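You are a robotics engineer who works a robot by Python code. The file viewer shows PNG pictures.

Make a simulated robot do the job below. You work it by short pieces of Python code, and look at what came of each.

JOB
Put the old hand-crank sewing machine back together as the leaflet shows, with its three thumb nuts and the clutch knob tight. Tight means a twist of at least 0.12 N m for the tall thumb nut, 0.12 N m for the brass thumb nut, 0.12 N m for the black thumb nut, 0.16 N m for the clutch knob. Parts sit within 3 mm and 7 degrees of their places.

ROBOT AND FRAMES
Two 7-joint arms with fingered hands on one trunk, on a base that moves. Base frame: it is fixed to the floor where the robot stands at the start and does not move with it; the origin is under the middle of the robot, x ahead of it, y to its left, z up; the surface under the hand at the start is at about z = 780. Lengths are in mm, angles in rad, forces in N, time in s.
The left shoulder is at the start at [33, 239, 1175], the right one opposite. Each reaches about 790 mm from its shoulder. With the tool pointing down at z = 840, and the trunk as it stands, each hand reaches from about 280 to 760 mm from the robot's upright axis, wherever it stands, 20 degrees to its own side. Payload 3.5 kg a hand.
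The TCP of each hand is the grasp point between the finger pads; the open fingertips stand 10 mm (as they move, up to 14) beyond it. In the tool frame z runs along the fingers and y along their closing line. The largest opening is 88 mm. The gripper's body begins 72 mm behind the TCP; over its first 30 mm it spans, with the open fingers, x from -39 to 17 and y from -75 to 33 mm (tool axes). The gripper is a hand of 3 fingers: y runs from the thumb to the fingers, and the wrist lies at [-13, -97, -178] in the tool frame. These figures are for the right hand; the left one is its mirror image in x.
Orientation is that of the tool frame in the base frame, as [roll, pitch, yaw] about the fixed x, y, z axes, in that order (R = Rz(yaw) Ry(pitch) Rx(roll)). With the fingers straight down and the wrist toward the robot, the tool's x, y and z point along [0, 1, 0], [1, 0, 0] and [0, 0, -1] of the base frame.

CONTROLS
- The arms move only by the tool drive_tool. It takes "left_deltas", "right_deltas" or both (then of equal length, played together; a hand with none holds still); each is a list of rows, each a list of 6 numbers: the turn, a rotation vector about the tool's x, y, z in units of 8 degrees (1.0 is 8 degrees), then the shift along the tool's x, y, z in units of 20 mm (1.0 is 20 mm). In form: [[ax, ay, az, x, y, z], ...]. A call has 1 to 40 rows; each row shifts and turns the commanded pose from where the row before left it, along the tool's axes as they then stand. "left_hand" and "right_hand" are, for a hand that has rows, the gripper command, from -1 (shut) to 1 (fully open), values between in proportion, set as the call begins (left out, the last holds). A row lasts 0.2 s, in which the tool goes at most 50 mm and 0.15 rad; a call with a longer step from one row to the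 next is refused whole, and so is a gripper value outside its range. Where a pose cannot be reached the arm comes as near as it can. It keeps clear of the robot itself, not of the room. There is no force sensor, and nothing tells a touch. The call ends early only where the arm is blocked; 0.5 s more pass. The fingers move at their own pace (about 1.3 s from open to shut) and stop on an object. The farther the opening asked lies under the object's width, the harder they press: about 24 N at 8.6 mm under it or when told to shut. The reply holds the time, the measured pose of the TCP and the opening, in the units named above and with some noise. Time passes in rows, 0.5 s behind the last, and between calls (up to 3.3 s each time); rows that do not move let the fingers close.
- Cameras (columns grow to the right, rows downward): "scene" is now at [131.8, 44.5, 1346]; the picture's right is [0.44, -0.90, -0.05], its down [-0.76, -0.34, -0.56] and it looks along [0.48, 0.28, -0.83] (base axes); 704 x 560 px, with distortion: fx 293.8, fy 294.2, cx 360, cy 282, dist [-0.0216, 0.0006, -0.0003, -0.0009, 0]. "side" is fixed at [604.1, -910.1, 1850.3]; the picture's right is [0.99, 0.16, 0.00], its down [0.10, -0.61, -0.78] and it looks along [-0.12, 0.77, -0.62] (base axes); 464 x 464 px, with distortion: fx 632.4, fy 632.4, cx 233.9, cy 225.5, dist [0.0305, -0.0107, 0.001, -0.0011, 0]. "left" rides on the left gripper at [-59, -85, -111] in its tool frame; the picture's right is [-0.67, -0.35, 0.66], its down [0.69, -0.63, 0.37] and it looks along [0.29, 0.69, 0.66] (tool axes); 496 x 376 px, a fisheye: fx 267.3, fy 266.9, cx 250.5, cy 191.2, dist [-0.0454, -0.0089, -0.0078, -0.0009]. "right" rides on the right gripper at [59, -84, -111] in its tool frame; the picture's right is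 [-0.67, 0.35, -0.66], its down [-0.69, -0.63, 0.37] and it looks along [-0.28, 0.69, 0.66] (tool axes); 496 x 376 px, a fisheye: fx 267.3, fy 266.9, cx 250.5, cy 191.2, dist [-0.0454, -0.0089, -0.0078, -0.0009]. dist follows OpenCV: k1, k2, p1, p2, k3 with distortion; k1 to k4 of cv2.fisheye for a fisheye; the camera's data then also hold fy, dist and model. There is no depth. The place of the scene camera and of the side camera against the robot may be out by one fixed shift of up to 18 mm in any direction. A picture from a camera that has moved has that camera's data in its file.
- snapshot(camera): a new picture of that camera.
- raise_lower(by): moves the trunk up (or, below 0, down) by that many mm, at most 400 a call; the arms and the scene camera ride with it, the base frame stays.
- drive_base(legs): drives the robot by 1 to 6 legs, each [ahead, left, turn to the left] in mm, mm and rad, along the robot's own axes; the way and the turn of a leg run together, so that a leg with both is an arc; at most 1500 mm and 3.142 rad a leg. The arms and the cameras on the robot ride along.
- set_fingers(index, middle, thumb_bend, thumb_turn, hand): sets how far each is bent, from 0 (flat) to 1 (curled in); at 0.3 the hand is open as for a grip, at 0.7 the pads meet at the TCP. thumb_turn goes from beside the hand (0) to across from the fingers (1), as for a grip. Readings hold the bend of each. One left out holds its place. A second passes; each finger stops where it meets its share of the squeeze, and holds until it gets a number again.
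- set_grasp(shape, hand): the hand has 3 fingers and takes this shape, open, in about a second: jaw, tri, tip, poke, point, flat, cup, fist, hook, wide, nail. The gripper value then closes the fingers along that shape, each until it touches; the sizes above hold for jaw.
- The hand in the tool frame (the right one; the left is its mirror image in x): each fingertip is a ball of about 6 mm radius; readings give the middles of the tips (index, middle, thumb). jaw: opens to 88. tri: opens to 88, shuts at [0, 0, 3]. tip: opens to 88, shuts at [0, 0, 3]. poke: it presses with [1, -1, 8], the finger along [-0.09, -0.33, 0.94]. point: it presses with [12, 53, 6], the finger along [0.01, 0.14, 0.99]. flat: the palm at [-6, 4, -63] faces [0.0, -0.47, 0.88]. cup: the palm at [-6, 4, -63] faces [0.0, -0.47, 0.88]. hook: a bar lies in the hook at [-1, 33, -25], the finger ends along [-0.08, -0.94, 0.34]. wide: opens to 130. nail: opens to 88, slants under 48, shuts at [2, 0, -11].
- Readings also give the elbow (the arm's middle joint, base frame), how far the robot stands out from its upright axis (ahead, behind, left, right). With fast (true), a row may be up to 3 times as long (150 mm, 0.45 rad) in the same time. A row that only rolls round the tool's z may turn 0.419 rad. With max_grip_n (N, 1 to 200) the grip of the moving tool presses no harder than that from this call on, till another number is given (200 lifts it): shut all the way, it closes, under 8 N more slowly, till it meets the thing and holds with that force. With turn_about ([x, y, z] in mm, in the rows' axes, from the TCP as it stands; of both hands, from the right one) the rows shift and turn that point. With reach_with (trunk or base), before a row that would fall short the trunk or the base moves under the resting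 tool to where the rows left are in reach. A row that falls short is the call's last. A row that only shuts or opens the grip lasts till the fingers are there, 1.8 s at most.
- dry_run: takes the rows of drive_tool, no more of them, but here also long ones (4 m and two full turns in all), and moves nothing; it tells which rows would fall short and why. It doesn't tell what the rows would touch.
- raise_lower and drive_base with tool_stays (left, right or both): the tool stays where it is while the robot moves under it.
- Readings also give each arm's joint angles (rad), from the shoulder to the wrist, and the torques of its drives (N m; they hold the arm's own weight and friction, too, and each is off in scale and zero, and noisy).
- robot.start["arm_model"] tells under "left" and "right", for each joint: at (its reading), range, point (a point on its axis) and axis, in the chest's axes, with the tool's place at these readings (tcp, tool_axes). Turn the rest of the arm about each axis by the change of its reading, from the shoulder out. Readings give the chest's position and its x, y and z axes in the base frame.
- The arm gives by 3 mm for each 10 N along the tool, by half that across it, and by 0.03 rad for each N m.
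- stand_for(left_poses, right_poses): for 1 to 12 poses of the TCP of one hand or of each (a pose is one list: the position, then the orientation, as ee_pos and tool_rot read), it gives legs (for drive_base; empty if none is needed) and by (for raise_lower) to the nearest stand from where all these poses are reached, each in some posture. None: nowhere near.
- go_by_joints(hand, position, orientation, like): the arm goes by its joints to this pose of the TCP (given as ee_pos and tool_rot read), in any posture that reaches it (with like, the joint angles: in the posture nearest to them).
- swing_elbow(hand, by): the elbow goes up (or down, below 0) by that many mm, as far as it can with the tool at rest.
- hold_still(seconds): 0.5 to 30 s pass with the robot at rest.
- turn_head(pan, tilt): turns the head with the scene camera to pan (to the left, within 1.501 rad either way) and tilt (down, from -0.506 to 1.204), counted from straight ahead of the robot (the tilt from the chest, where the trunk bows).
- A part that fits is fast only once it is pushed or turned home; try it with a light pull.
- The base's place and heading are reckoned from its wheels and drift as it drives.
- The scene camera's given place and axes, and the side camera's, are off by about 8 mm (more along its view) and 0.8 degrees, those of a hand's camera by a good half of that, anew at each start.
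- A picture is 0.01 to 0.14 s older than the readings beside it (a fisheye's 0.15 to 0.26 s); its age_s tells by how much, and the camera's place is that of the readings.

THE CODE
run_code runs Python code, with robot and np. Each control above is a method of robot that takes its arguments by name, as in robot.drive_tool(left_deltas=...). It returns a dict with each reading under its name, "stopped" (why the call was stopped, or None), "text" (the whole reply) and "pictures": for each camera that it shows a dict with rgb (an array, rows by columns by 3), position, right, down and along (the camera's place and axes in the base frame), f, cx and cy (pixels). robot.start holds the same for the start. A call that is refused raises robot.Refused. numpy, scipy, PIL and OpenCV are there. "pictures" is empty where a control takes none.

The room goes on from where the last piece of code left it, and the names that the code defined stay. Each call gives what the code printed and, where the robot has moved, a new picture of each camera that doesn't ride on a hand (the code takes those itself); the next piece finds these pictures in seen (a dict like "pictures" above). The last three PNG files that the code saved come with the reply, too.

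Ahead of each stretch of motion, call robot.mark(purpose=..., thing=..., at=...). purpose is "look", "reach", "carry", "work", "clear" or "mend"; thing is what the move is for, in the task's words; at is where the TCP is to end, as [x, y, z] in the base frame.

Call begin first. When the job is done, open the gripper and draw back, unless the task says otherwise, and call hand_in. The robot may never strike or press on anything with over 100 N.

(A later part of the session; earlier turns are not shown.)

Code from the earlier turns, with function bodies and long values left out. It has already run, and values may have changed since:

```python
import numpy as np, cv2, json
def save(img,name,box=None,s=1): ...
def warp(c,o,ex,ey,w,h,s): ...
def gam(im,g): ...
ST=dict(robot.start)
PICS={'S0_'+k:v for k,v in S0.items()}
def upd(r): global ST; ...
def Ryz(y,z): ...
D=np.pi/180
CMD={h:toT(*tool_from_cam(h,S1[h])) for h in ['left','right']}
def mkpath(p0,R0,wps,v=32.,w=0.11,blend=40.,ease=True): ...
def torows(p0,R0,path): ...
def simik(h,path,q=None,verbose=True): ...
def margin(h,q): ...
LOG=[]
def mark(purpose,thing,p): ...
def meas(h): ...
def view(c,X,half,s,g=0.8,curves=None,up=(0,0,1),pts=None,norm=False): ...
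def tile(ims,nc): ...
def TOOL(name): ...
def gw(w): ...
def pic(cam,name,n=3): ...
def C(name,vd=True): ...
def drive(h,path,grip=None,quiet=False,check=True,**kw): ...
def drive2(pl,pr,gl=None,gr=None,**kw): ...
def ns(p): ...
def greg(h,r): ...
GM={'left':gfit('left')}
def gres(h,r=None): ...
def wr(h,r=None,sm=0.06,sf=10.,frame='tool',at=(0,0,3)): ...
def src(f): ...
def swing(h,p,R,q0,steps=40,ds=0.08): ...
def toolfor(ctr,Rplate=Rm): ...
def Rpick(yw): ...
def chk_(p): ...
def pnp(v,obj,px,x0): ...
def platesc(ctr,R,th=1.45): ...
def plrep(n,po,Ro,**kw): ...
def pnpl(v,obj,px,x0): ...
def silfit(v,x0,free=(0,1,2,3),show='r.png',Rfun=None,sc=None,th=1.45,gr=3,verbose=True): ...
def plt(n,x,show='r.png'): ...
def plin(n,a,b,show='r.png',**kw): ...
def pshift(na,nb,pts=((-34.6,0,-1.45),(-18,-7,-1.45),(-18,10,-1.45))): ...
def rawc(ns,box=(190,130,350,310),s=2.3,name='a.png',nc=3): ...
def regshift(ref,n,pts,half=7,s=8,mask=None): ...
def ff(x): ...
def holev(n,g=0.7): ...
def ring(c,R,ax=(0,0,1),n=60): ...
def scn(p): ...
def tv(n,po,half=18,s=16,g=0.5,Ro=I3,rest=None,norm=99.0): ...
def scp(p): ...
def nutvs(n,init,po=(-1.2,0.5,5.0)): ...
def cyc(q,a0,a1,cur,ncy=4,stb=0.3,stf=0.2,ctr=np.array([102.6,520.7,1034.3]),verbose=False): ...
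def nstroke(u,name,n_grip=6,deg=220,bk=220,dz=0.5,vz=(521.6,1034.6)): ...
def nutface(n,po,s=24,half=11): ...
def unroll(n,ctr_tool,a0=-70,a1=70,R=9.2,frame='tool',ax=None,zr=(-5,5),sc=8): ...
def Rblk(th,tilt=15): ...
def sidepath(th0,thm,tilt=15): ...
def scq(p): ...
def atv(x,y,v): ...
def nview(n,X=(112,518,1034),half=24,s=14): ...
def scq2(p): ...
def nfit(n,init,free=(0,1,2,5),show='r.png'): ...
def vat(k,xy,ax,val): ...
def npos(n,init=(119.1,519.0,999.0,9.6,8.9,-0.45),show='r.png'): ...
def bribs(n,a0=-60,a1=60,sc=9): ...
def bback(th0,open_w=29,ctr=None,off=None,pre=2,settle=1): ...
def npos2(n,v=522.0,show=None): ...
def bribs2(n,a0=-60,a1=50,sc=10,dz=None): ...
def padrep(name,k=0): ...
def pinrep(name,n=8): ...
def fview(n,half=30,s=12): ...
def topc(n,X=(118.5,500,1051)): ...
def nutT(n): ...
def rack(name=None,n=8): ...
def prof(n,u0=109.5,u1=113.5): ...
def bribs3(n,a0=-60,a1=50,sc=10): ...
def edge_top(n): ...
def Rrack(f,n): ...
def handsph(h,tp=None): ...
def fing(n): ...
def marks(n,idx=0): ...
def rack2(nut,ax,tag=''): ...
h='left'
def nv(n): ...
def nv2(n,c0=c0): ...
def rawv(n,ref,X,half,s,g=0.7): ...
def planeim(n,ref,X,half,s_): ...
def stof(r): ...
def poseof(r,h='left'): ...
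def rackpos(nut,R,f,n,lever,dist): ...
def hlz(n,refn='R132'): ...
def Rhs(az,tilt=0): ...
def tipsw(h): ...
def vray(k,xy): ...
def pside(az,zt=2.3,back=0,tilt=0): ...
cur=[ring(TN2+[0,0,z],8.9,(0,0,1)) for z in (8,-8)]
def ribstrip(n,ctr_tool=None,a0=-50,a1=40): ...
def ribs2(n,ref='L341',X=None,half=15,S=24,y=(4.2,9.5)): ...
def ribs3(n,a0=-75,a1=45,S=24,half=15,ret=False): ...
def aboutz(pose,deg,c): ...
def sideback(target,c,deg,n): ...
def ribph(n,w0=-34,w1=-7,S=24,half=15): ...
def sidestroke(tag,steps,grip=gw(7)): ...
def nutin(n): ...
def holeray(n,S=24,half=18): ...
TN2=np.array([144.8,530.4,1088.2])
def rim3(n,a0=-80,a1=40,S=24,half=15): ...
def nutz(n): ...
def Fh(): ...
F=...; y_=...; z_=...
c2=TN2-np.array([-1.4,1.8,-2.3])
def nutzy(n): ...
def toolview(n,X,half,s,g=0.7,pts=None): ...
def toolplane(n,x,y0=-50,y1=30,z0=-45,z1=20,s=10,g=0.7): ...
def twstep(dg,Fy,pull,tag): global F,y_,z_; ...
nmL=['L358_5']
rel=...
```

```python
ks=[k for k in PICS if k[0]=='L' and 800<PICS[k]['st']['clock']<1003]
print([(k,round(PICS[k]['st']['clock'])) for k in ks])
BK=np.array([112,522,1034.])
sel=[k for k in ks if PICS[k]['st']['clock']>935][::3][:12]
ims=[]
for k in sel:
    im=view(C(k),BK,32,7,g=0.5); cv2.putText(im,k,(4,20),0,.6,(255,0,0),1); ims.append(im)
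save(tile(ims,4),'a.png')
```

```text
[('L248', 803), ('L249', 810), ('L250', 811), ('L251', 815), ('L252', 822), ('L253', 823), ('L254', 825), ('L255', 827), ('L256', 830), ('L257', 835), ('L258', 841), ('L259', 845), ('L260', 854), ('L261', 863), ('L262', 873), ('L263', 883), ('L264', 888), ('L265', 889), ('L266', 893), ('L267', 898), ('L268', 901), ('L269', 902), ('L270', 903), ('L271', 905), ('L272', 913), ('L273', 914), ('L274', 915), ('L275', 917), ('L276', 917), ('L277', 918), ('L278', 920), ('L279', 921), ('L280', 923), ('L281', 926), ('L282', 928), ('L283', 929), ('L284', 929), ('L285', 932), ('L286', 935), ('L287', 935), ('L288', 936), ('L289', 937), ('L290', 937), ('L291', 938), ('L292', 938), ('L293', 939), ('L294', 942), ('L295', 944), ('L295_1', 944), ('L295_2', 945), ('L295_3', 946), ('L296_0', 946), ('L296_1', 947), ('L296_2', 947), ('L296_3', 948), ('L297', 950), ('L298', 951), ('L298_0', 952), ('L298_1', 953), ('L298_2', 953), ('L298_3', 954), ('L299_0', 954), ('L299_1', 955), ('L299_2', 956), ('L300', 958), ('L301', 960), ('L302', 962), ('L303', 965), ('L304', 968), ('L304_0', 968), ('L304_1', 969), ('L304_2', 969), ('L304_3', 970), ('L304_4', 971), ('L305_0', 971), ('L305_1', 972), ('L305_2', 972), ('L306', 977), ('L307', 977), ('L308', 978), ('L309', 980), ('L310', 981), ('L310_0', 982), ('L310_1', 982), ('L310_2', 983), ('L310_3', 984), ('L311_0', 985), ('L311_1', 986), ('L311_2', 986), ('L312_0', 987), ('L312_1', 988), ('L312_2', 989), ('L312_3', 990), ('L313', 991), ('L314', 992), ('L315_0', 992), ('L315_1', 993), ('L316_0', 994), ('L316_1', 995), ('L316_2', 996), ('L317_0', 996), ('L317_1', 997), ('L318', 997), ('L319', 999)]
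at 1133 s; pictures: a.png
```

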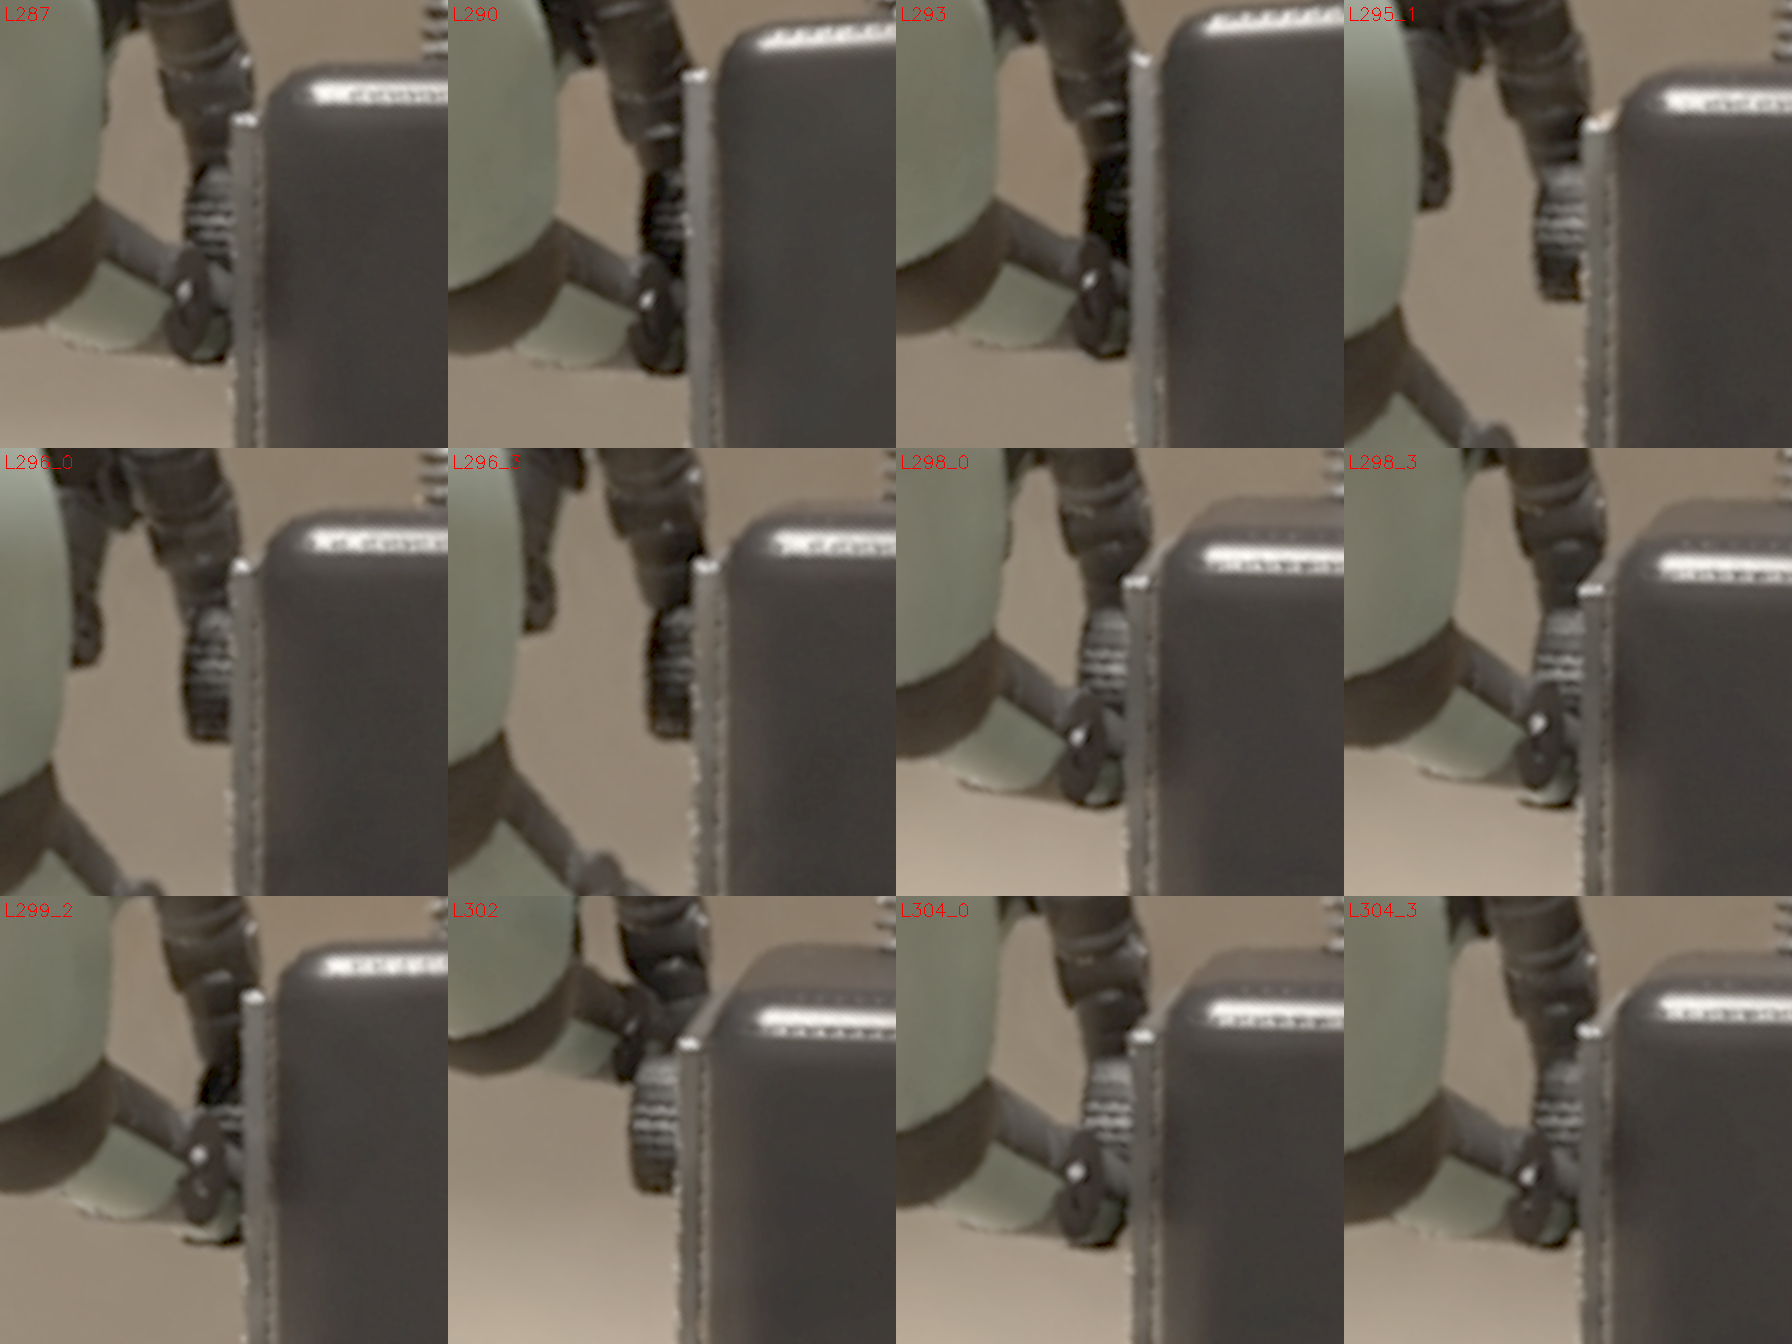

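```python
for hh,cmd,r in LOG:
    if hh!='left' or not(925<r['clock']<950): continue
    st=stof(r); p_,R_=poseof(r); T=np.array(r['left_fingertips']); F=wr('left',r=st,sm=0.05,sf=60,at=T[0],frame='table')[0]; b=p_+R_@T[0]-[112,521.8,1034.2]
    print(round(r['clock'],1),'cmd',cmd[0].round(1),'y %.0f'%np.degrees(np.arctan2(cmd[1][2,1],cmd[1][1,1])),'ball',b.round(1),'d %.1f'%np.hypot(b[1],b[2]),'ang %.0f'%np.degrees(np.arctan2(b[2],b[1])),'F',F,'%.1f ang %.0f'%(np.hypot(F[1],F[2]),np.degrees(np.arctan2(F[2],F[1]))),T[[0,2]].tolist(),r['left_width'])
k=[x for x in ks if 864<PICS[x]['st']['clock']<915]
ims=[]
for n in k[:8]:
    im=view(C(n),BK,32,7,g=0.5); cv2.putText(im,n,(4,20),0,.6,(255,0,0),1); ims.append(im)
save(tile(ims,4),'a.png')
```

```text
926.2 cmd [ 110.9  520.8 1034.6] y 48 ball [-0.9 12.5 12.5] d 17.7 ang 45 F [-1.8 -1.2  0.9] 1.5 ang 143 [[-0.4, 19.0, 2.1], [0.4, -18.0, 1.2]] 29.2
927.8 cmd [ 111.4  520.  1035.4] y 48 ball [-0.5  8.6  6.7] d 10.9 ang 38 F [-2.9  1.1 -1. ] 1.5 ang -42 [[0.6, 12.8, 3.7], [1.3, -13.1, 1.5]] 14.2
928.6 cmd [ 111.4  519.8 1035. ] y 59 ball [-1.5 10.   6.3] d 11.8 ang 32 F [-0.8  6.3 -4.5] 7.7 ang -36 [[0.6, 12.8, 3.7], [0.4, -11.4, 2.4]] 13.5
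929.4 cmd [ 111.4  519.7 1034.8] y 64 ball [-1.6  9.3  6.6] d 11.4 ang 35 F [-1.7  5.  -5.6] 7.5 ang -48 [[0.6, 12.8, 3.7], [-0.9, -9.6, 0.5]] 13.2
932.3 cmd [ 111.   518.9 1037.5] y 42 ball [ 0.9  9.1 11.3] d 14.6 ang 51 F [-1.8 -0.8  2.2] 2.3 ang 110 [[-1.4, 14.6, 2.9], [-0.4, -15.3, 2.3]] 22.2
933.2 cmd [ 110.7  520.2 1036. ] y 42 ball [-0.4 17.4 13.7] d 22.1 ang 38 F [-1.8 -0.6  0.8] 1.0 ang 127 [[-0.4, 21.7, 3.3], [1.2, -24.0, 2.0]] 33.0
934.7 cmd [ 110.7  520.2 1036. ] y 42 ball [-0.3  8.8  8. ] d 11.9 ang 42 F [-4.3  1.1 -1.1] 1.6 ang -45 [[-2.1, 12.6, 2.9], [0.0, -13.1, 1.6]] 15.7
935.4 cmd [ 110.7  520.  1035.8] y 48 ball [0.6 9.1 8.9] d 12.7 ang 44 F [-4.7  1.3 -0.3] 1.3 ang -13 [[-3.1, 13.8, 4.1], [-1.5, -12.9, 2.0]] 15.7
936.1 cmd [ 110.7  519.8 1035.7] y 54 ball [-1.7  7.3  8. ] d 10.8 ang 48 F [-1.7  1.1 -1.2] 1.6 ang -47 [[0.3, 13.2, 2.8], [-0.5, -13.9, 1.8]] 15.7
936.8 cmd [ 110.7  519.7 1035.5] y 60 ball [1.  9.4 8.1] d 12.4 ang 41 F [-1.9  5.4 -2. ] 5.8 ang -20 [[-0.6, 13.3, 3.3], [-0.3, -11.8, 1.6]] 15.1
937.3 cmd [ 110.7  519.5 1035.3] y 66 ball [-0.9  8.5  7.9] d 11.6 ang 43 F [-1.2  6.  -3.5] 6.9 ang -30 [[-1.0, 12.3, 3.4], [0.8, -11.8, 1.2]] 13.9
937.6 cmd [ 110.7  518.2 1035.9] y 66 ball [-0.9  8.1  8.1] d 11.5 ang 45 F [-1.   9.4 -4.6] 10.5 ang -26 [[-1.0, 12.3, 3.4], [0.8, -11.8, 1.2]] 13.8
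938.1 cmd [ 110.7  516.8 1036.5] y 66 ball [-1.2  7.4  9.4] d 12.0 ang 52 F [-0.2 11.8 -4.4] 12.6 ang -20 [[-0.9, 13.4, 2.3], [0.8, -11.8, 1.2]] 13.8
938.7 cmd [ 110.7  515.4 1037.1] y 66 ball [ 0.2  4.2 10.9] d 11.7 ang 69 F [-1.   8.6 -2. ] 8.8 ang -13 [[-0.9, 13.4, 2.3], [1.0, -12.5, 2.3]] 13.2
942.5 cmd [ 109.7  520.2 1036. ] y 42 ball [-1.  20.6 16.1] d 26.1 ang 38 F [-0.   0.1 -0.1] 0.1 ang -45 [[0.0, 26.8, 4.3], [-1.2, -27.6, 3.4]] 40.8
943.5 cmd [ 109.7  510.3 1028.4] y 42 ball [-1.1 10.4 10.3] d 14.6 ang 45 F [0.4 1.4 0.7] 1.6 ang 27 [[-0.2, 28.0, 3.6], [0.1, -26.6, 2.6]] 41.7
944.1 cmd [ 109.7  508.6 1026.9] y 42 ball [-2.4 10.1 10.4] d 14.5 ang 46 F [-0.5  1.6  2.3] 2.8 ang 55 [[0.3, 29.7, 3.2], [0.1, -26.6, 2.6]] 43.7
944.8 cmd [ 109.7  507.  1025.4] y 42 ball [-1.6 10.4  9.2] d 13.9 ang 41 F [0.3 3.5 3. ] 4.6 ang 41 [[0.3, 29.7, 3.2], [0.1, -26.6, 2.6]] 43.8
945.5 cmd [ 109.7  505.4 1023.9] y 42 ball [-0.5  9.5  8.4] d 12.6 ang 42 F [-1.1  5.8  6. ] 8.3 ang 46 [[-0.4, 30.0, 3.4], [0.1, -26.6, 2.6]] 44.9
946.2 cmd [ 109.7  504.1 1024.9] y 42 ball [-2.2  9.9  6.7] d 12.0 ang 34 F [0.5 8.9 6. ] 10.7 ang 34 [[1.2, 30.0, 4.3], [0.1, -26.6, 2.6]] 45.6
946.9 cmd [ 109.7  502.8 1025.9] y 42 ball [-1.1  9.2 10.3] d 13.8 ang 48 F [ 0.3 12.4  5.6] 13.6 ang 24 [[-0.5, 29.0, 3.5], [0.1, -26.6, 2.6]] 43.9
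947.3 cmd [ 109.7  501.5 1026.9] y 42 ball [-0.4  9.3  7.8] d 12.2 ang 40 F [-0.8 14.1  6.4] 15.5 ang 24 [[0.1, 27.9, 4.0], [0.1, -26.6, 2.6]] 43.3
947.9 cmd [ 109.7  500.2 1027.9] y 42 ball [ 1.1  1.5 11.7] d 11.8 ang 83 F [ 0.6  9.  10.6] 13.9 ang 50 [[-1.6, 26.3, 3.9], [0.1, -26.6, 2.6]] 42.1
949.5 cmd [ 109.7  520.  1036.2] y 42 ball [ 0.5 14.5 12.6] d 19.2 ang 41 F [ 0.1  1.  -0.3] 1.0 ang -17 [[-1.0, 20.8, 3.2], [0.1, -26.6, 2.6]] 34.6
at 1133 s; pictures: a.png
```

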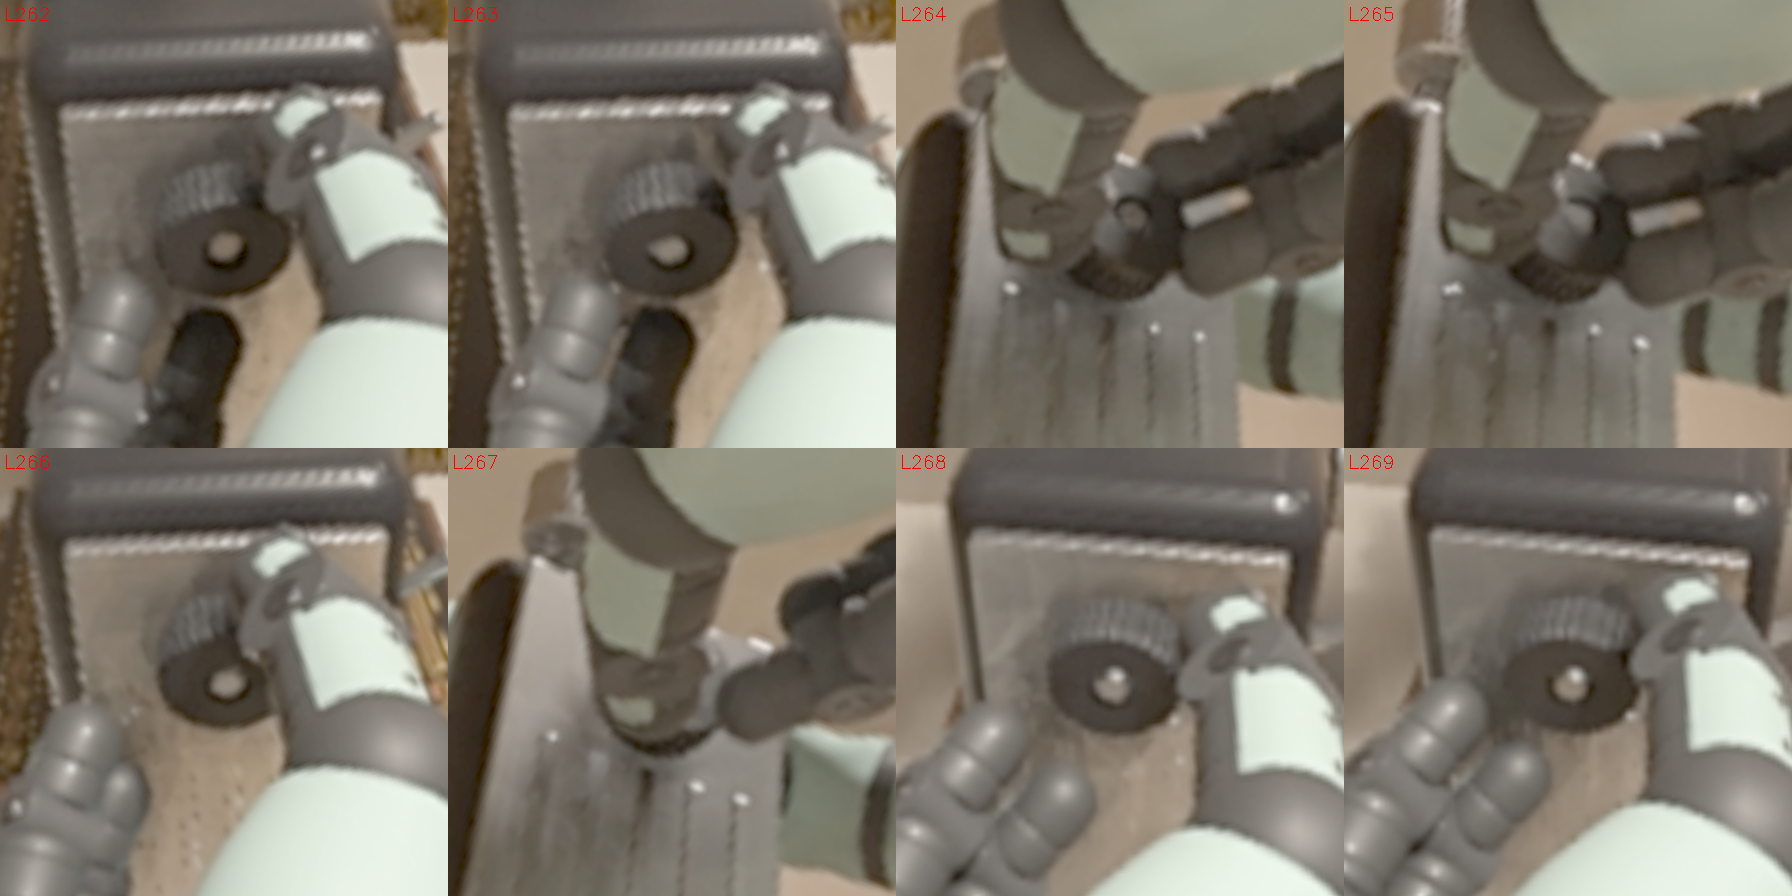

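```python
MM={'left':np.array([12,26.4,-66.1]),'right':np.array([-12,26.4,-66.1])}
def rackR(f,n,alpha,dorsal):
    f=np.array(f,float); n=np.array(n,float); f/=np.linalg.norm(f); n=n-f*(n@f); n/=np.linalg.norm(n); p=-n if dorsal else n
    ca,sa=np.cos(alpha*D),np.sin(alpha*D); return Ryz(ca*f-sa*p,sa*f+ca*p)
def rackP(h,nut,f,n,alpha,dorsal,lever,dist,M=None):
    R=rackR(f,n,alpha,dorsal); f=np.array(f,float); n=np.array(n,float); return np.array(nut)-f*lever-n*dist-R@(MM[h] if M is None else M),R
def azv(a): return np.array([np.cos(a*D),np.sin(a*D),0.])
def info2(hh,path,q=None):
    s=simik(hh,path,q,verbose=False); mg=np.array([margin(hh,o[0]) for o in s]); i,j=np.unravel_index(mg.argmin(),mg.shape); Q=np.array([o[0] for o in s])
    print(hh,len(path),'ok',all(o[1] for o in s),s[-1][0].round(2),'mg %.2f (row %d, q%d)'%(mg.min(),i,j+1),'maxdq %.2f'%(abs(np.diff(Q,axis=0)).max() if len(Q)>1 else 0),'elb',s[-1][2][3].round(),'wr',s[-1][2][5].round()); return s[-1][0]
TNc=np.array([144.8,530.4,1089.])
print(meas('right'),CMD['right'],ST['right_fingertips'])
pl0=(meas('left')[0]-meas('left')[1][:,2]*25,meas('left')[1])
for psi in (0,10,20):
    wl=[rackP('left',TNc,azv(a),azv(a-90),38,False,lv_,dd) for a,lv_,dd in ((55,75,34),(35,55,32),(psi-8,38,27))]
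    info2('left',mkpath(*pl0,wl,v=25,w=0.08))
    pr=rackP('right',TNc,azv(psi+180),azv(psi+90),79,True,38,27); print(pr[0])
    wr_=[(np.array([262,560,1120.]),CMD['right'][1]),(pr[0]+[45,-10,25],pr[1]),pr]
    info2('right',mkpath(*CMD['right'],wr_,v=25,w=0.08))
# right gravity by mirroring
seen_=[]
for hh,c,r in LOG:
    q=np.array(r['right_joint angles'])
    if all(abs(q-s).max()>0.15 for s in seen_):
        seen_.append(q); rr=dict(r); rr['left_joint angles']=q; print(round(r['clock']),q.round(2),np.round(r['right_joint torques'],2),(greg('left',rr)@GM['left']['x'][:21]).round(2))
```

```text
(array([ 259.051,  572.847, 1053.9  ]), array([[-0.328, -0.921, -0.21 ],
       [-0.897,  0.234,  0.374],
       [-0.296,  0.311, -0.903]])) (array([ 258.225,  574.442, 1054.201]), array([[-0.328, -0.921, -0.209],
       [-0.898,  0.235,  0.372],
       [-0.294,  0.31 , -0.904]])) [[4.9, 11.8, 4.2], [-8.6, 12.0, 2.9], [0.1, -13.6, 2.9]]
left 21 ok True [ 1.09  0.38 -0.48  1.09  2.83 -1.74  0.78] mg 0.03 (row 1, q5) maxdq 0.20 elb [-178.  344. 1040.] wr [ -52.  598. 1088.]
[ 122.952  464.873 1101.   ]
right 32 ok True [ 0.84  1.03 -0.83  2.11  1.18 -0.13  1.68] mg 0.35 (row 28, q4) maxdq 0.14 elb [ 562.  257. 1067.] wr [ 316.  404. 1088.]
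left 19 ok True [ 1.06  0.57 -0.7   1.33  2.83 -1.28  0.57] mg 0.03 (row 1, q5) maxdq 0.17 elb [-230.  334. 1048.] wr [ -60.  562. 1088.]
[ 134.662  462.074 1101.   ]
right 31 ok True [ 1.43  1.21 -1.57  2.    0.88  0.48  1.89] mg 0.47 (row 27, q4) maxdq 0.08 elb [ 559.  290. 1195.] wr [ 335.  435. 1088.]
left 17 ok True [ 1.06  0.72 -0.85  1.54  2.83 -0.87  0.41] mg 0.03 (row 1, q5) maxdq 0.16 elb [-266.  325. 1065.] wr [ -63.  526. 1088.]
[ 146.681  461.352 1101.   ]
right 31 ok True [ 1.61  1.16 -1.8   1.85  0.57  0.8   2.07] mg 0.56 (row 3, q3) maxdq 0.08 elb [ 541.  305. 1225.] wr [ 349.  470. 1088.]
9 [ 2.28  0.66 -1.48  1.69 -2.1   1.72 -2.14] [10.19  3.82  5.47 -3.29 -0.3  -0.06 -0.06] [11.36  4.84  4.97 -3.12 -0.42 -0.19  0.03]
16 [ 1.66  1.41 -2.2   2.34 -0.44 -0.6   2.27] [ 7.84  1.24  4.36  0.97 -0.09 -0.15 -0.12] [ 8.19  2.51  3.87  1.06 -0.14 -0.26  0.04]
226 [ 1.46  0.9  -1.93  2.03  0.15 -1.46  2.34] [10.22  3.06  5.14  0.71 -0.36 -0.24 -0.05] [11.33  3.78  4.68  0.93 -0.36 -0.37  0.05]
261 [ 1.89  1.31 -1.9   1.78 -0.45  0.37  1.65] [10.32  1.05  6.37 -1.99  0.19 -0.02 -0.04] [11.59  2.16  5.74 -1.69  0.18 -0.15  0.04]
at 1133 s; pictures: none, as the robot has not moved
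```

```python
mark('clear','tall thumb nut',CMD['left'][0]-y_*20-z_*30)
pL,RL=CMD['left']
pl=[(pL-y_*4,RL),(pL-y_*11,RL),(pL-y_*17-z_*3,RL)]+mkpath(pL-y_*17-z_*3,RL,[(pL-y_*19-z_*32,pside(18,tilt=2)[1])],v=12,w=0.06,ease=False)
pl+= [pl[-1]]
pr=mkpath(*CMD['right'],[(np.array([268,545,1125.]),CMD['right'][1])],v=16)
info2('left',pl); info2('right',pr)
drive2(pl,pr,gl=gw(70),gr=gw(35))
print(ST['left_fingertips'],ST['right_fingertips'],wr('left',sm=0.3,sf=60,frame='table')[0])
pic('left','L360'); ph=ribph('L360'); print(ph,(ph[0]+ph[1])%11.25)
```

```text
left 8 ok True [ 0.91  0.83 -0.95  2.17  2.7   0.92 -0.54] mg 0.04 (row 0, q5) maxdq 0.08 elb [-303.  289. 1045.] wr [ -30.  370. 1083.]
right 7 ok True [ 2.17  1.38 -2.05  1.86 -0.5   0.47  1.77] mg 0.52 (row 6, q3) maxdq 0.05 elb [ 557.  238. 1330.] wr [ 399.  467. 1260.]
left t 1135.5 pos [ 106.354  518.294 1087.2  ] err [-2.934  0.889 -2.097] rot err deg [-0.122 -0.238  0.316] w 70.3 q [0.93, 0.827, -0.979, 2.187, 2.663, 0.953, -0.52] elb [-306.  296. 1047.] chest z 1172.6
right t 1135.5 pos [ 266.41  545.43 1123.6 ] err [-1.59  0.43 -1.4 ] rot err deg [ 0.043 -0.175  0.032] w 33.8 q [2.173, 1.412, -2.053, 1.885, -0.511, 0.464, 1.77] elb [ 556.  235. 1330.] chest z 1172.6
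[[-7.9, 41.1, 2.6], [7.5, 42.2, 3.6], [0.2, -42.1, 1.6]] [[5.0, 24.0, 4.5], [-8.7, 24.2, 3.8], [-0.6, -24.3, 2.9]] [-1.6 -1.4  0.4]
(np.float64(-132.3), np.float64(0.7), np.float64(1.7)) 3.3999999999999773
at 1136 s; pictures: scene, side
```

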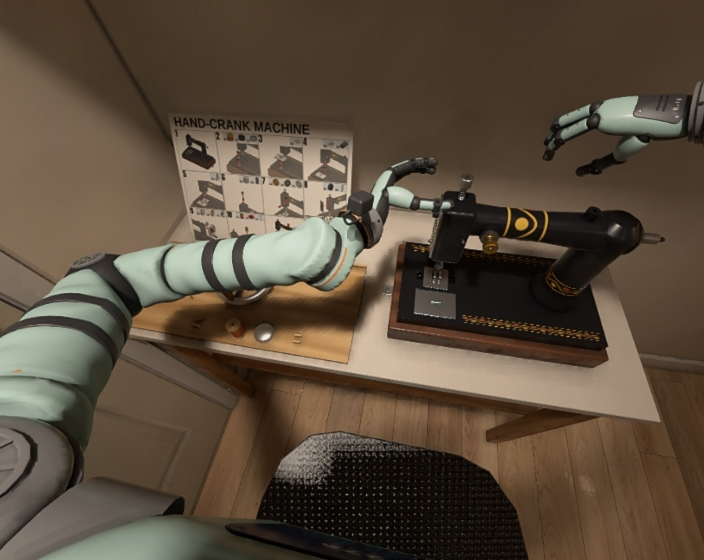

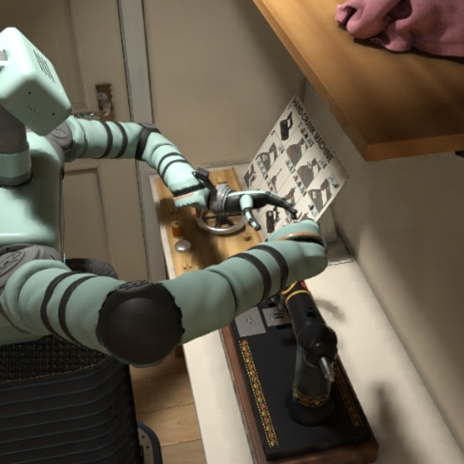

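```python
CMD['left']=(meas('left')[0]+[0.5,0,0.8],CMD['left'][1])
PSI=15
pLp=rackP('left',TNc,azv(PSI-8),azv(PSI-98),38,False,39,26); pRp=rackP('right',TNc,azv(PSI+180),azv(PSI+90),79,True,39,32)
mark('reach','tall thumb nut',pLp[0])
upd(robot.set_grasp(shape='flat',hand='left')); print(ST['left_fingertips'],ST['left_bend'],ST['left_width'])
wl=[rackP('left',TNc,azv(a),azv(a-90),38,False,lv_,dd) for a,lv_,dd in ((40,72,40),(22,52,33))]+[pLp]
pl=mkpath(*CMD['left'],wl,v=20,w=0.07); 
pr=mkpath(*CMD['right'],[(pRp[0]+[55,-12,22],pRp[1]),pRp],v=22,w=0.11)
info2('left',pl); info2('right',pr)
def dry2(pl,pr):
    n=max(len(pl),len(pr)); pl=pl+[pl[-1]]*(n-len(pl)); pr=pr+[pr[-1]]*(n-len(pr))
    return robot.dry_run(left_deltas=torows(*CMD['left'],pl),right_deltas=torows(*CMD['right'],pr))['text'].split('\n')[:3]
pLc=rackP('left',TNc,azv(PSI-8),azv(PSI-98),38,False,25,-15); pRc=rackP('right',TNc,azv(PSI+180),azv(PSI+90),79,True,25,-10)
pL1=rackP('left',TNc,azv(PSI-8),azv(PSI-98),38,False,22,8); pR1=rackP('right',TNc,azv(PSI+180),azv(PSI+90),79,True,22,10)
print(dry2(pl,pr)); n=max(len(pl),len(pr)); print(n)
print(dry2(pl+[pl[-1]]*(n-len(pl))+[pL1,pLc],pr+[pr[-1]]*(n-len(pr))+[pR1,pRc]))
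```

```text
[[-10.9, 78.6, -17.4], [8.6, 86.1, -14.3], [-40.6, 44.5, -38.1]] [0.03, 0.03, 0.34, 0.17] 0.1
left 18 ok True [ 1.06  0.66 -0.8   1.47  2.83 -1.03  0.48] mg 0.03 (row 3, q5) maxdq 0.14 elb [-257.  333. 1057.] wr [ -63.  543. 1088.]
right 23 ok True [ 1.57  1.22 -1.75  1.96  0.74  0.67  1.95] mg 0.51 (row 19, q4) maxdq 0.08 elb [ 550.  297. 1221.] wr [ 345.  448. 1088.]
['every row is in reach', 'left fingertips at the last pose, as now bent (base frame): [[581.0, 31.0, 1110.0], [587.0, 25.0, 1091.0], [558.0, 64.0, 1141.0]]', 'right fingertips at the last pose, as now bent (base frame): [[491.0, 48.0, 1105.0], [491.0, 48.0, 1091.0], [459.0, 12.0, 1100.0]]']
23
['every row is in reach', 'left fingertips at the last pose, as now bent (base frame): [[551.0, -1.0, 1110.0], [557.0, -7.0, 1091.0], [528.0, 33.0, 1141.0]]', 'right fingertips at the last pose, as now bent (base frame): [[517.0, 84.0, 1105.0], [517.0, 84.0, 1091.0], [485.0, 48.0, 1100.0]]']
at 1136 s; pictures: scene, side
```

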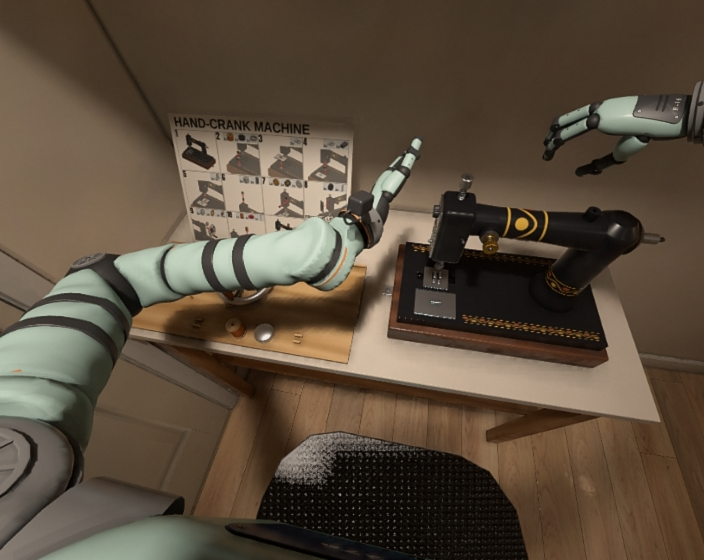

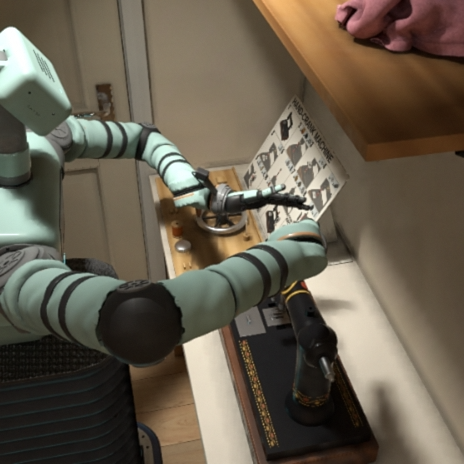

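```python
pl=[CMD['left']]*3+pl
n=max(len(pl),len(pr)); drive2(pl+[pl[-1]]*(n-len(pl)+2),pr+[pr[-1]]*(n-len(pr)+2))
print(ST['left_fingertips'],ST['right_fingertips'])
pic('left','L361'); pic('right','R157'); pic('scene','S50')
def linkw(hh,alpha,levs=(0,43)):
    p_,R_=meas(hh); d=np.array([0,np.cos(alpha*D),np.sin(alpha*D)]); return np.array([p_+R_@(MM[hh]+d*l) for l in levs])
P=np.vstack([linkw('left',39.5),linkw('right',71),tipsw('left'),tipsw('right')])
save(tile([view(C('L361'),TNc,60,5,pts=P,curves=cur),view(C('R157'),TNc,60,5,pts=P,curves=cur),view(C('S50'),TNc,100,3,pts=P,curves=cur)],3),'a.png')
```

```text
left t 1141.6 pos [ 129.669  486.722 1099.5  ] err [-1.325  0.676 -1.5  ] rot err deg [-0.028 -0.388  0.183] w 0.1 q [1.061, 0.672, -0.824, 1.477, 2.855, -1.012, 0.442] elb [-258.  331. 1059.] chest z 1175.5
right t 1141.6 pos [ 140.366  457.095 1101.4  ] err [-2.55   0.216  0.4  ] rot err deg [ 0.244 -0.226  0.162] w 33.9 q [1.55, 1.216, -1.74, 1.967, 0.744, 0.663, 1.941] elb [ 549.  293. 1224.] chest z 1175.5
[[-10.4, 80.6, -20.5], [9.4, 88.7, -15.5], [-34.0, 46.3, -39.0]] [[5.0, 24.0, 4.5], [-8.7, 24.2, 3.8], [-0.6, -24.3, 2.9]]
at 1142 s; pictures: scene, side, a.png
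```

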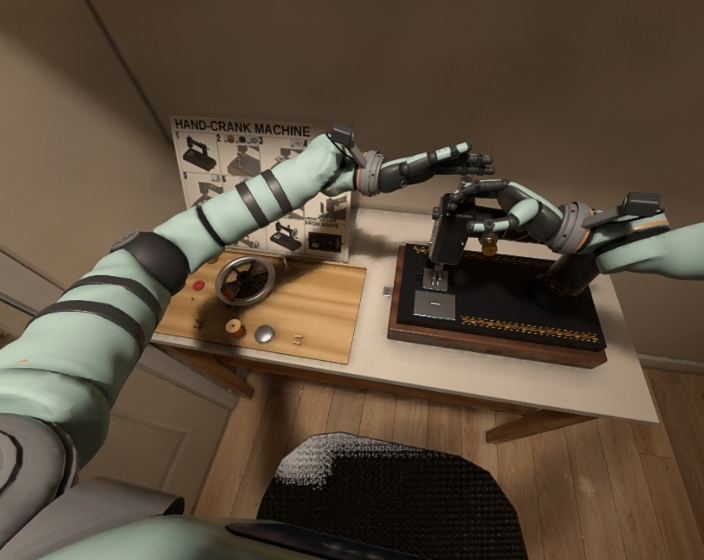

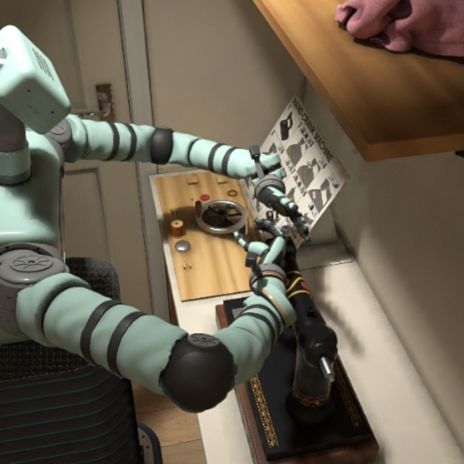

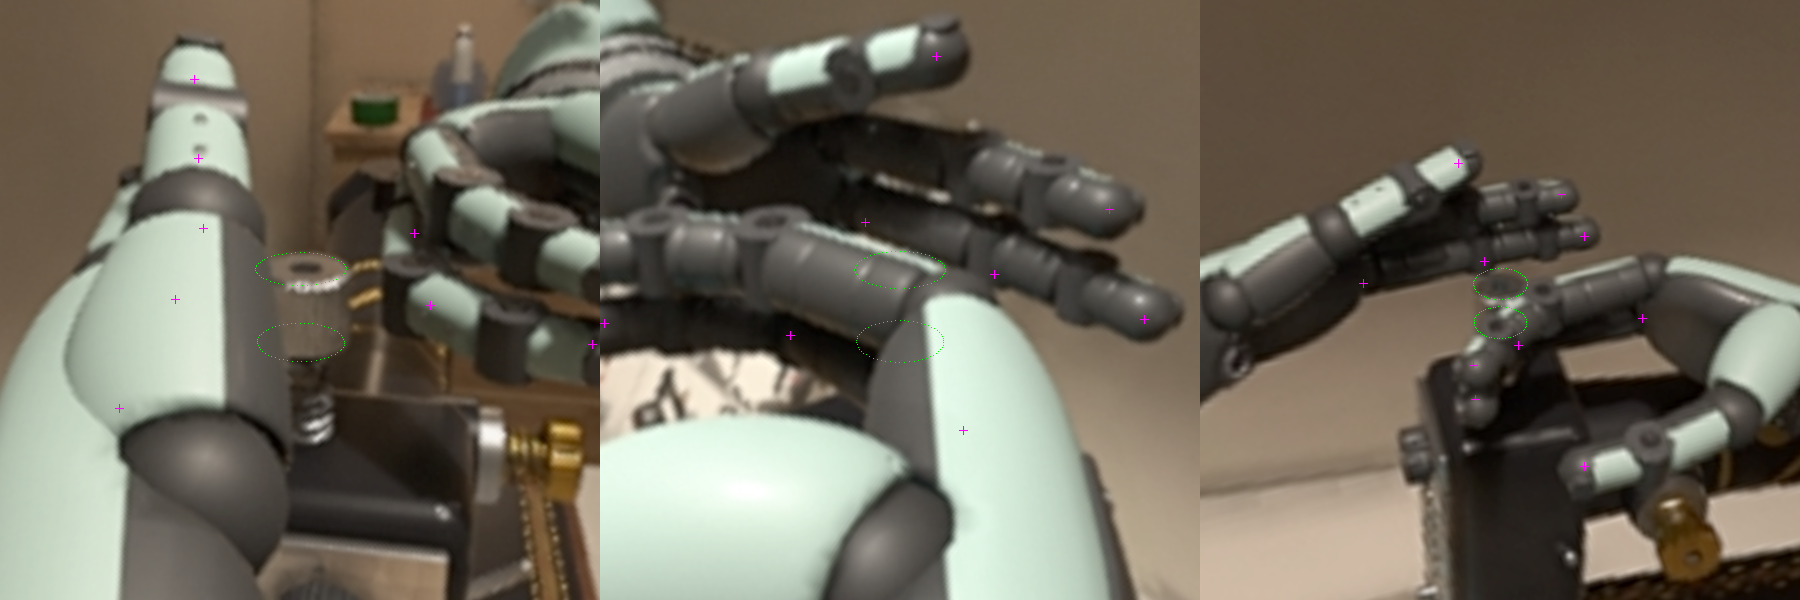

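```python
rs=[robot.snapshot(camera='side') for i in range(6)]
print([k for k in rs[0].keys()][:40])
for r in rs:
    if 'right_joint torques' in r: print(r.get('clock'), r['right_joint torques'], r['left_joint torques'])
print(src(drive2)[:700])
```

```text
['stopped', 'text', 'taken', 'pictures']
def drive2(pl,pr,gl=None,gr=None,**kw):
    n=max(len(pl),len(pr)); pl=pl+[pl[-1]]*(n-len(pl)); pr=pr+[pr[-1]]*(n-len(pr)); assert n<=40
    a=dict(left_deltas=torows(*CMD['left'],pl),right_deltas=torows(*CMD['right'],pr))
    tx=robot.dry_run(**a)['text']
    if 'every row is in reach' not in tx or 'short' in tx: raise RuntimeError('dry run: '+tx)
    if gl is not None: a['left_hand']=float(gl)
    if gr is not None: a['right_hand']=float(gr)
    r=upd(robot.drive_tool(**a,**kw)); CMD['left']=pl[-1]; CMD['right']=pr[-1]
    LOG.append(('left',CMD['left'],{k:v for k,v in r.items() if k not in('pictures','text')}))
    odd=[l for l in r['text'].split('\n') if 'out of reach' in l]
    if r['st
at 1142 s; pictures: none, as the robot has not moved
```

```python
def tauR(r):
    r2=dict(r); r2['left_joint angles']=r['right_joint angles']
    return np.array(r['right_joint torques'])-greg('left',r2)@GM['left']['x'][:21]
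_gresL=gres
GM['right']=dict(sc=np.ones(7),off=tauR(ST))
BASE={'left':np.zeros(7)}
def gres(h,r=None):
    r=ST if r is None else r
    if h=='right': return tauR(r)-GM['right']['off']
    m=GM[h]; return np.array(r[h+'_joint torques'])-(greg(h,r)@m['x'][:21])*m['sc']-m['x'][21:28]-BASE['left']
def rkN(hh,nut,ax,off,tag='',quiet=False):
    p_,R_=meas(hh); T=np.array(ST[hh+'_fingertips'][1]); M=MM[hh]; c=T-M; al=np.arctan2(c[2],c[1])-off*D
    d=np.array([c[0]/np.linalg.norm(c)*(1 if off==0 else 0),np.cos(al),np.sin(al)]); d/=np.linalg.norm(d); ax=np.array(ax,float)
    f=R_@d; f-=ax*(f@ax); f/=np.linalg.norm(f); nn=np.cross(ax,f); dd=np.array(nut)-(p_+R_@M)
    if nn@dd<0: nn=-nn
    at=M+d*(dd@f)+R_.T@nn*6; F=wr(hh,sm=0.05,sf=60,at=at,frame='table')[0]; N=-F@nn; ft=-F@f
    if not quiet: print(tag,hh[0],'tip',T,'al %.1f lev %.1f dist %.1f ax %.1f'%(al/D,dd@f,dd@nn,dd@ax),'F',F,'N %.1f ft %.1f'%(N,ft),'err',(p_-CMD[hh][0]).round(1),'az %.1f'%(np.arctan2(f[1],f[0])/D))
    return dict(N=N,ft=ft,f=f,n=nn,lev=dd@f,dist=dd@nn,F=F,err=p_-CMD[hh][0],al=al/D)
def step2(dl,dr,n=None,settle=2,v=4.,gl=None,gr=None):
    dl=np.array(dl,float); dr=np.array(dr,float)
    if n is None: n=max(1,int(np.ceil(max(np.linalg.norm(dl),np.linalg.norm(dr))/v)))
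    pl=[(CMD['left'][0]+dl*(i+1)/n,CMD['left'][1]) for i in range(n)]; pr=[(CMD['right'][0]+dr*(i+1)/n,CMD['right'][1]) for i in range(n)]
    pl+=[pl[-1]]*settle; pr+=[pr[-1]]*settle
    import io,contextlib
    buf=io.StringIO()
    try:
        with contextlib.redirect_stdout(buf): r=drive2(pl,pr,gl,gr)
    except Exception:
        print(buf.getvalue()); raise
    return r
print(GM['right']['off'].round(2), gres('left').round(2))
a=rkN('left',TNc,(0,0,-1),0); b=rkN('right',TNc,(0,0,-1),21)
B0=[tauR(ST)]; BL0=[gres('left')]
mark('work','tall thumb nut',TNc)
step2(azv(PSI-98)*6,azv(105)*8)
B0.append(tauR(ST)); BL0.append(gres('left'))
a=rkN('left',TNc,(0,0,-1),0); b=rkN('right',TNc,(0,0,-1),21)
print(np.round(B0,2),np.round(BL0,2))
pic('left','L362',1); pic('right','R158',1)
```

```text
[-1.43 -0.74  0.6  -0.19  0.03  0.03 -0.13] [-0.23  0.39 -0.15  0.28  0.08 -0.03 -0.03]
 l tip [  9.4  88.7 -15.5] al 39.1 lev 40.8 dist 26.1 ax -1.7 F [ 0.4  0.5 -0.2] N 0.5 ft -0.5 err [-1.3  0.7 -1.5] az 6.1
 r tip [-8.7 24.2  3.8] al 70.8 lev 40.5 dist 25.5 ax 0.8 F [0. 0. 0.] N 0.0 ft 0.0 err [-2.5  0.2  0.4] az -173.0
 l tip [  9.4  88.7 -15.5] al 39.1 lev 38.3 dist 21.6 ax -1.3 F [ 0.1  0.4 -0.1] N 0.4 ft -0.1 err [ 0.9  2.4 -1.1] az 6.1
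 r tip [-9.1 23.3  3.3] al 71.6 lev 40.4 dist 20.4 ax -0.3 F [ 0.1 -5.9 -0.3] N 5.9 ft -0.7 err [-1.1 -1.8 -0.4] az -172.4
[[-1.43 -0.74  0.6  -0.19  0.03  0.03 -0.13]
 [-0.96  0.24  0.88 -2.73  0.58 -0.3  -0.05]] [[-0.23  0.39 -0.15  0.28  0.08 -0.03 -0.03]
 [-0.08 -0.08 -0.02  0.16  0.03 -0.04 -0.01]]
at 1143 s; pictures: scene, side
```

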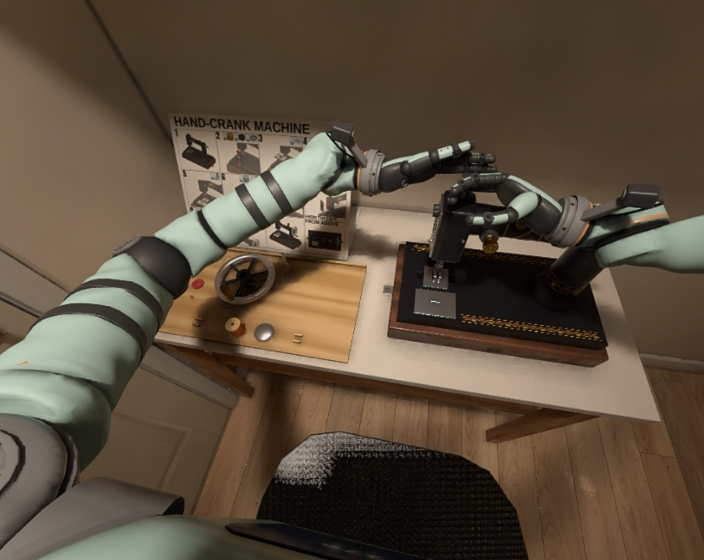

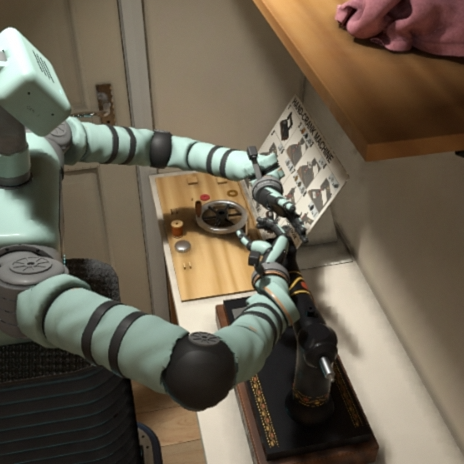

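```python
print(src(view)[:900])
cv_=[ring(TNc+np.array([0,0,7]),8.9,(0,0,1)),ring(TNc-np.array([0,0,9]),8.9,(0,0,1))]
pts=np.r_[linkw('right',71.6),linkw('left',39.1)]
save(tile([view('L362',TNc,45,6,0.6,cv_,pts=pts),view('R158',TNc,45,6,0.6,cv_,pts=pts)],2),'a.png')
```

```text
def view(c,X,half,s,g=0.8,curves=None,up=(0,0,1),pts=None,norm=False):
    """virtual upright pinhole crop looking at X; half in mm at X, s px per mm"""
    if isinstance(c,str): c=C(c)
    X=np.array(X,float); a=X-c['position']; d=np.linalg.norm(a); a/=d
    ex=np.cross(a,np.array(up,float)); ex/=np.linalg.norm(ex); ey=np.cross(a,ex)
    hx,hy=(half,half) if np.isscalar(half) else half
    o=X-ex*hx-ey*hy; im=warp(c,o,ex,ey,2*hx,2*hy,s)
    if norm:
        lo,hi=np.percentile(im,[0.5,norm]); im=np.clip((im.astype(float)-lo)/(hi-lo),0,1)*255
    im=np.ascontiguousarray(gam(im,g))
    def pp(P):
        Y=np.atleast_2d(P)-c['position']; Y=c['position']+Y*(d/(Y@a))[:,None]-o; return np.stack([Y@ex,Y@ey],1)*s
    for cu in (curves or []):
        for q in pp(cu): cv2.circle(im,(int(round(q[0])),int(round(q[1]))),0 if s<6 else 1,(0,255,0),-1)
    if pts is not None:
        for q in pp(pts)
at 1143 s; pictures: a.png
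```

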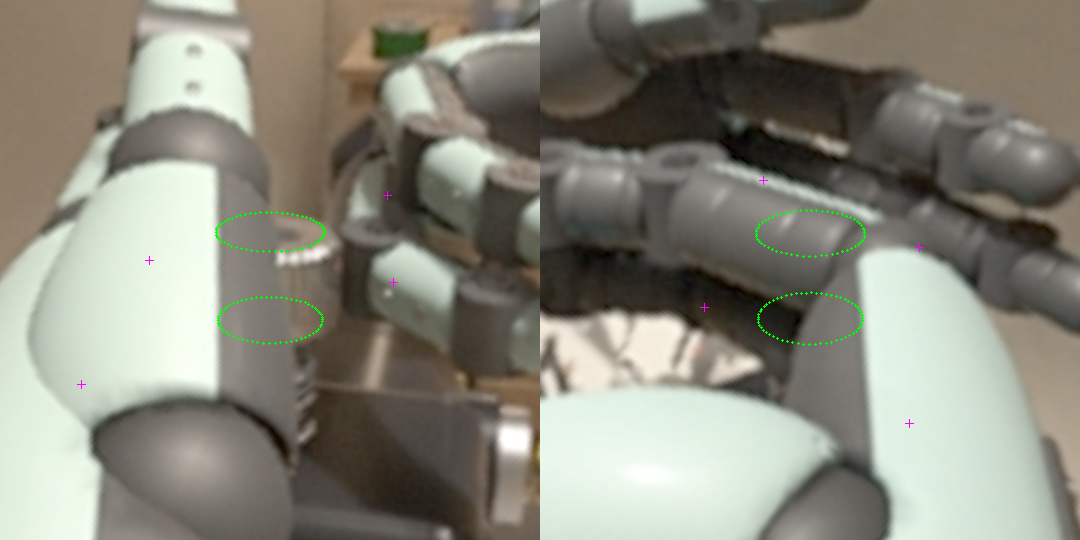

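```python
BASE['left']=np.mean(BL0,0)*0.7
def both(tag=''):
    global A_,B_
    A_=rkN('left',TNc,(0,0,-1),0,tag); B_=rkN('right',TNc,(0,0,-1),21,tag); return A_,B_
step2(azv(PSI-98)*16,azv(105)*9+azv(195)*1.5,settle=3)
both()
pic('left','L363',1); pic('right','R159',1)
pts=np.r_[linkw('right',B_['al']),linkw('left',A_['al'])]
save(tile([view('L363',TNc,45,6,0.6,cv_,pts=pts),view('R159',TNc,45,6,0.6,cv_,pts=pts)],2),'a.png')
print(ST['left_fingertips'],ST['right_fingertips'])
```

```text
l tip [  8.4  91.  -20.3] al 35.3 lev 38.4 dist 9.1 ax 0.2 F [-1.5 11.8 -0.4] N 11.9 ft -0.7 err [0.6 3.2 0.2] az 10.5
 r tip [-9.  20.1  3.6] al 74.2 lev 38.7 dist 20.3 ax 0.4 F [  6.2 -28.1  -0.2] N 28.7 ft 1.5 err [ 0.8 -8.3  0.4] az -170.5
[[-10.4, 80.6, -20.5], [8.4, 91.0, -20.3], [-34.0, 46.3, -39.0]] [[5.0, 24.0, 4.5], [-9.0, 20.1, 3.6], [0.3, -24.7, 3.0]]
at 1145 s; pictures: scene, side, a.png
```

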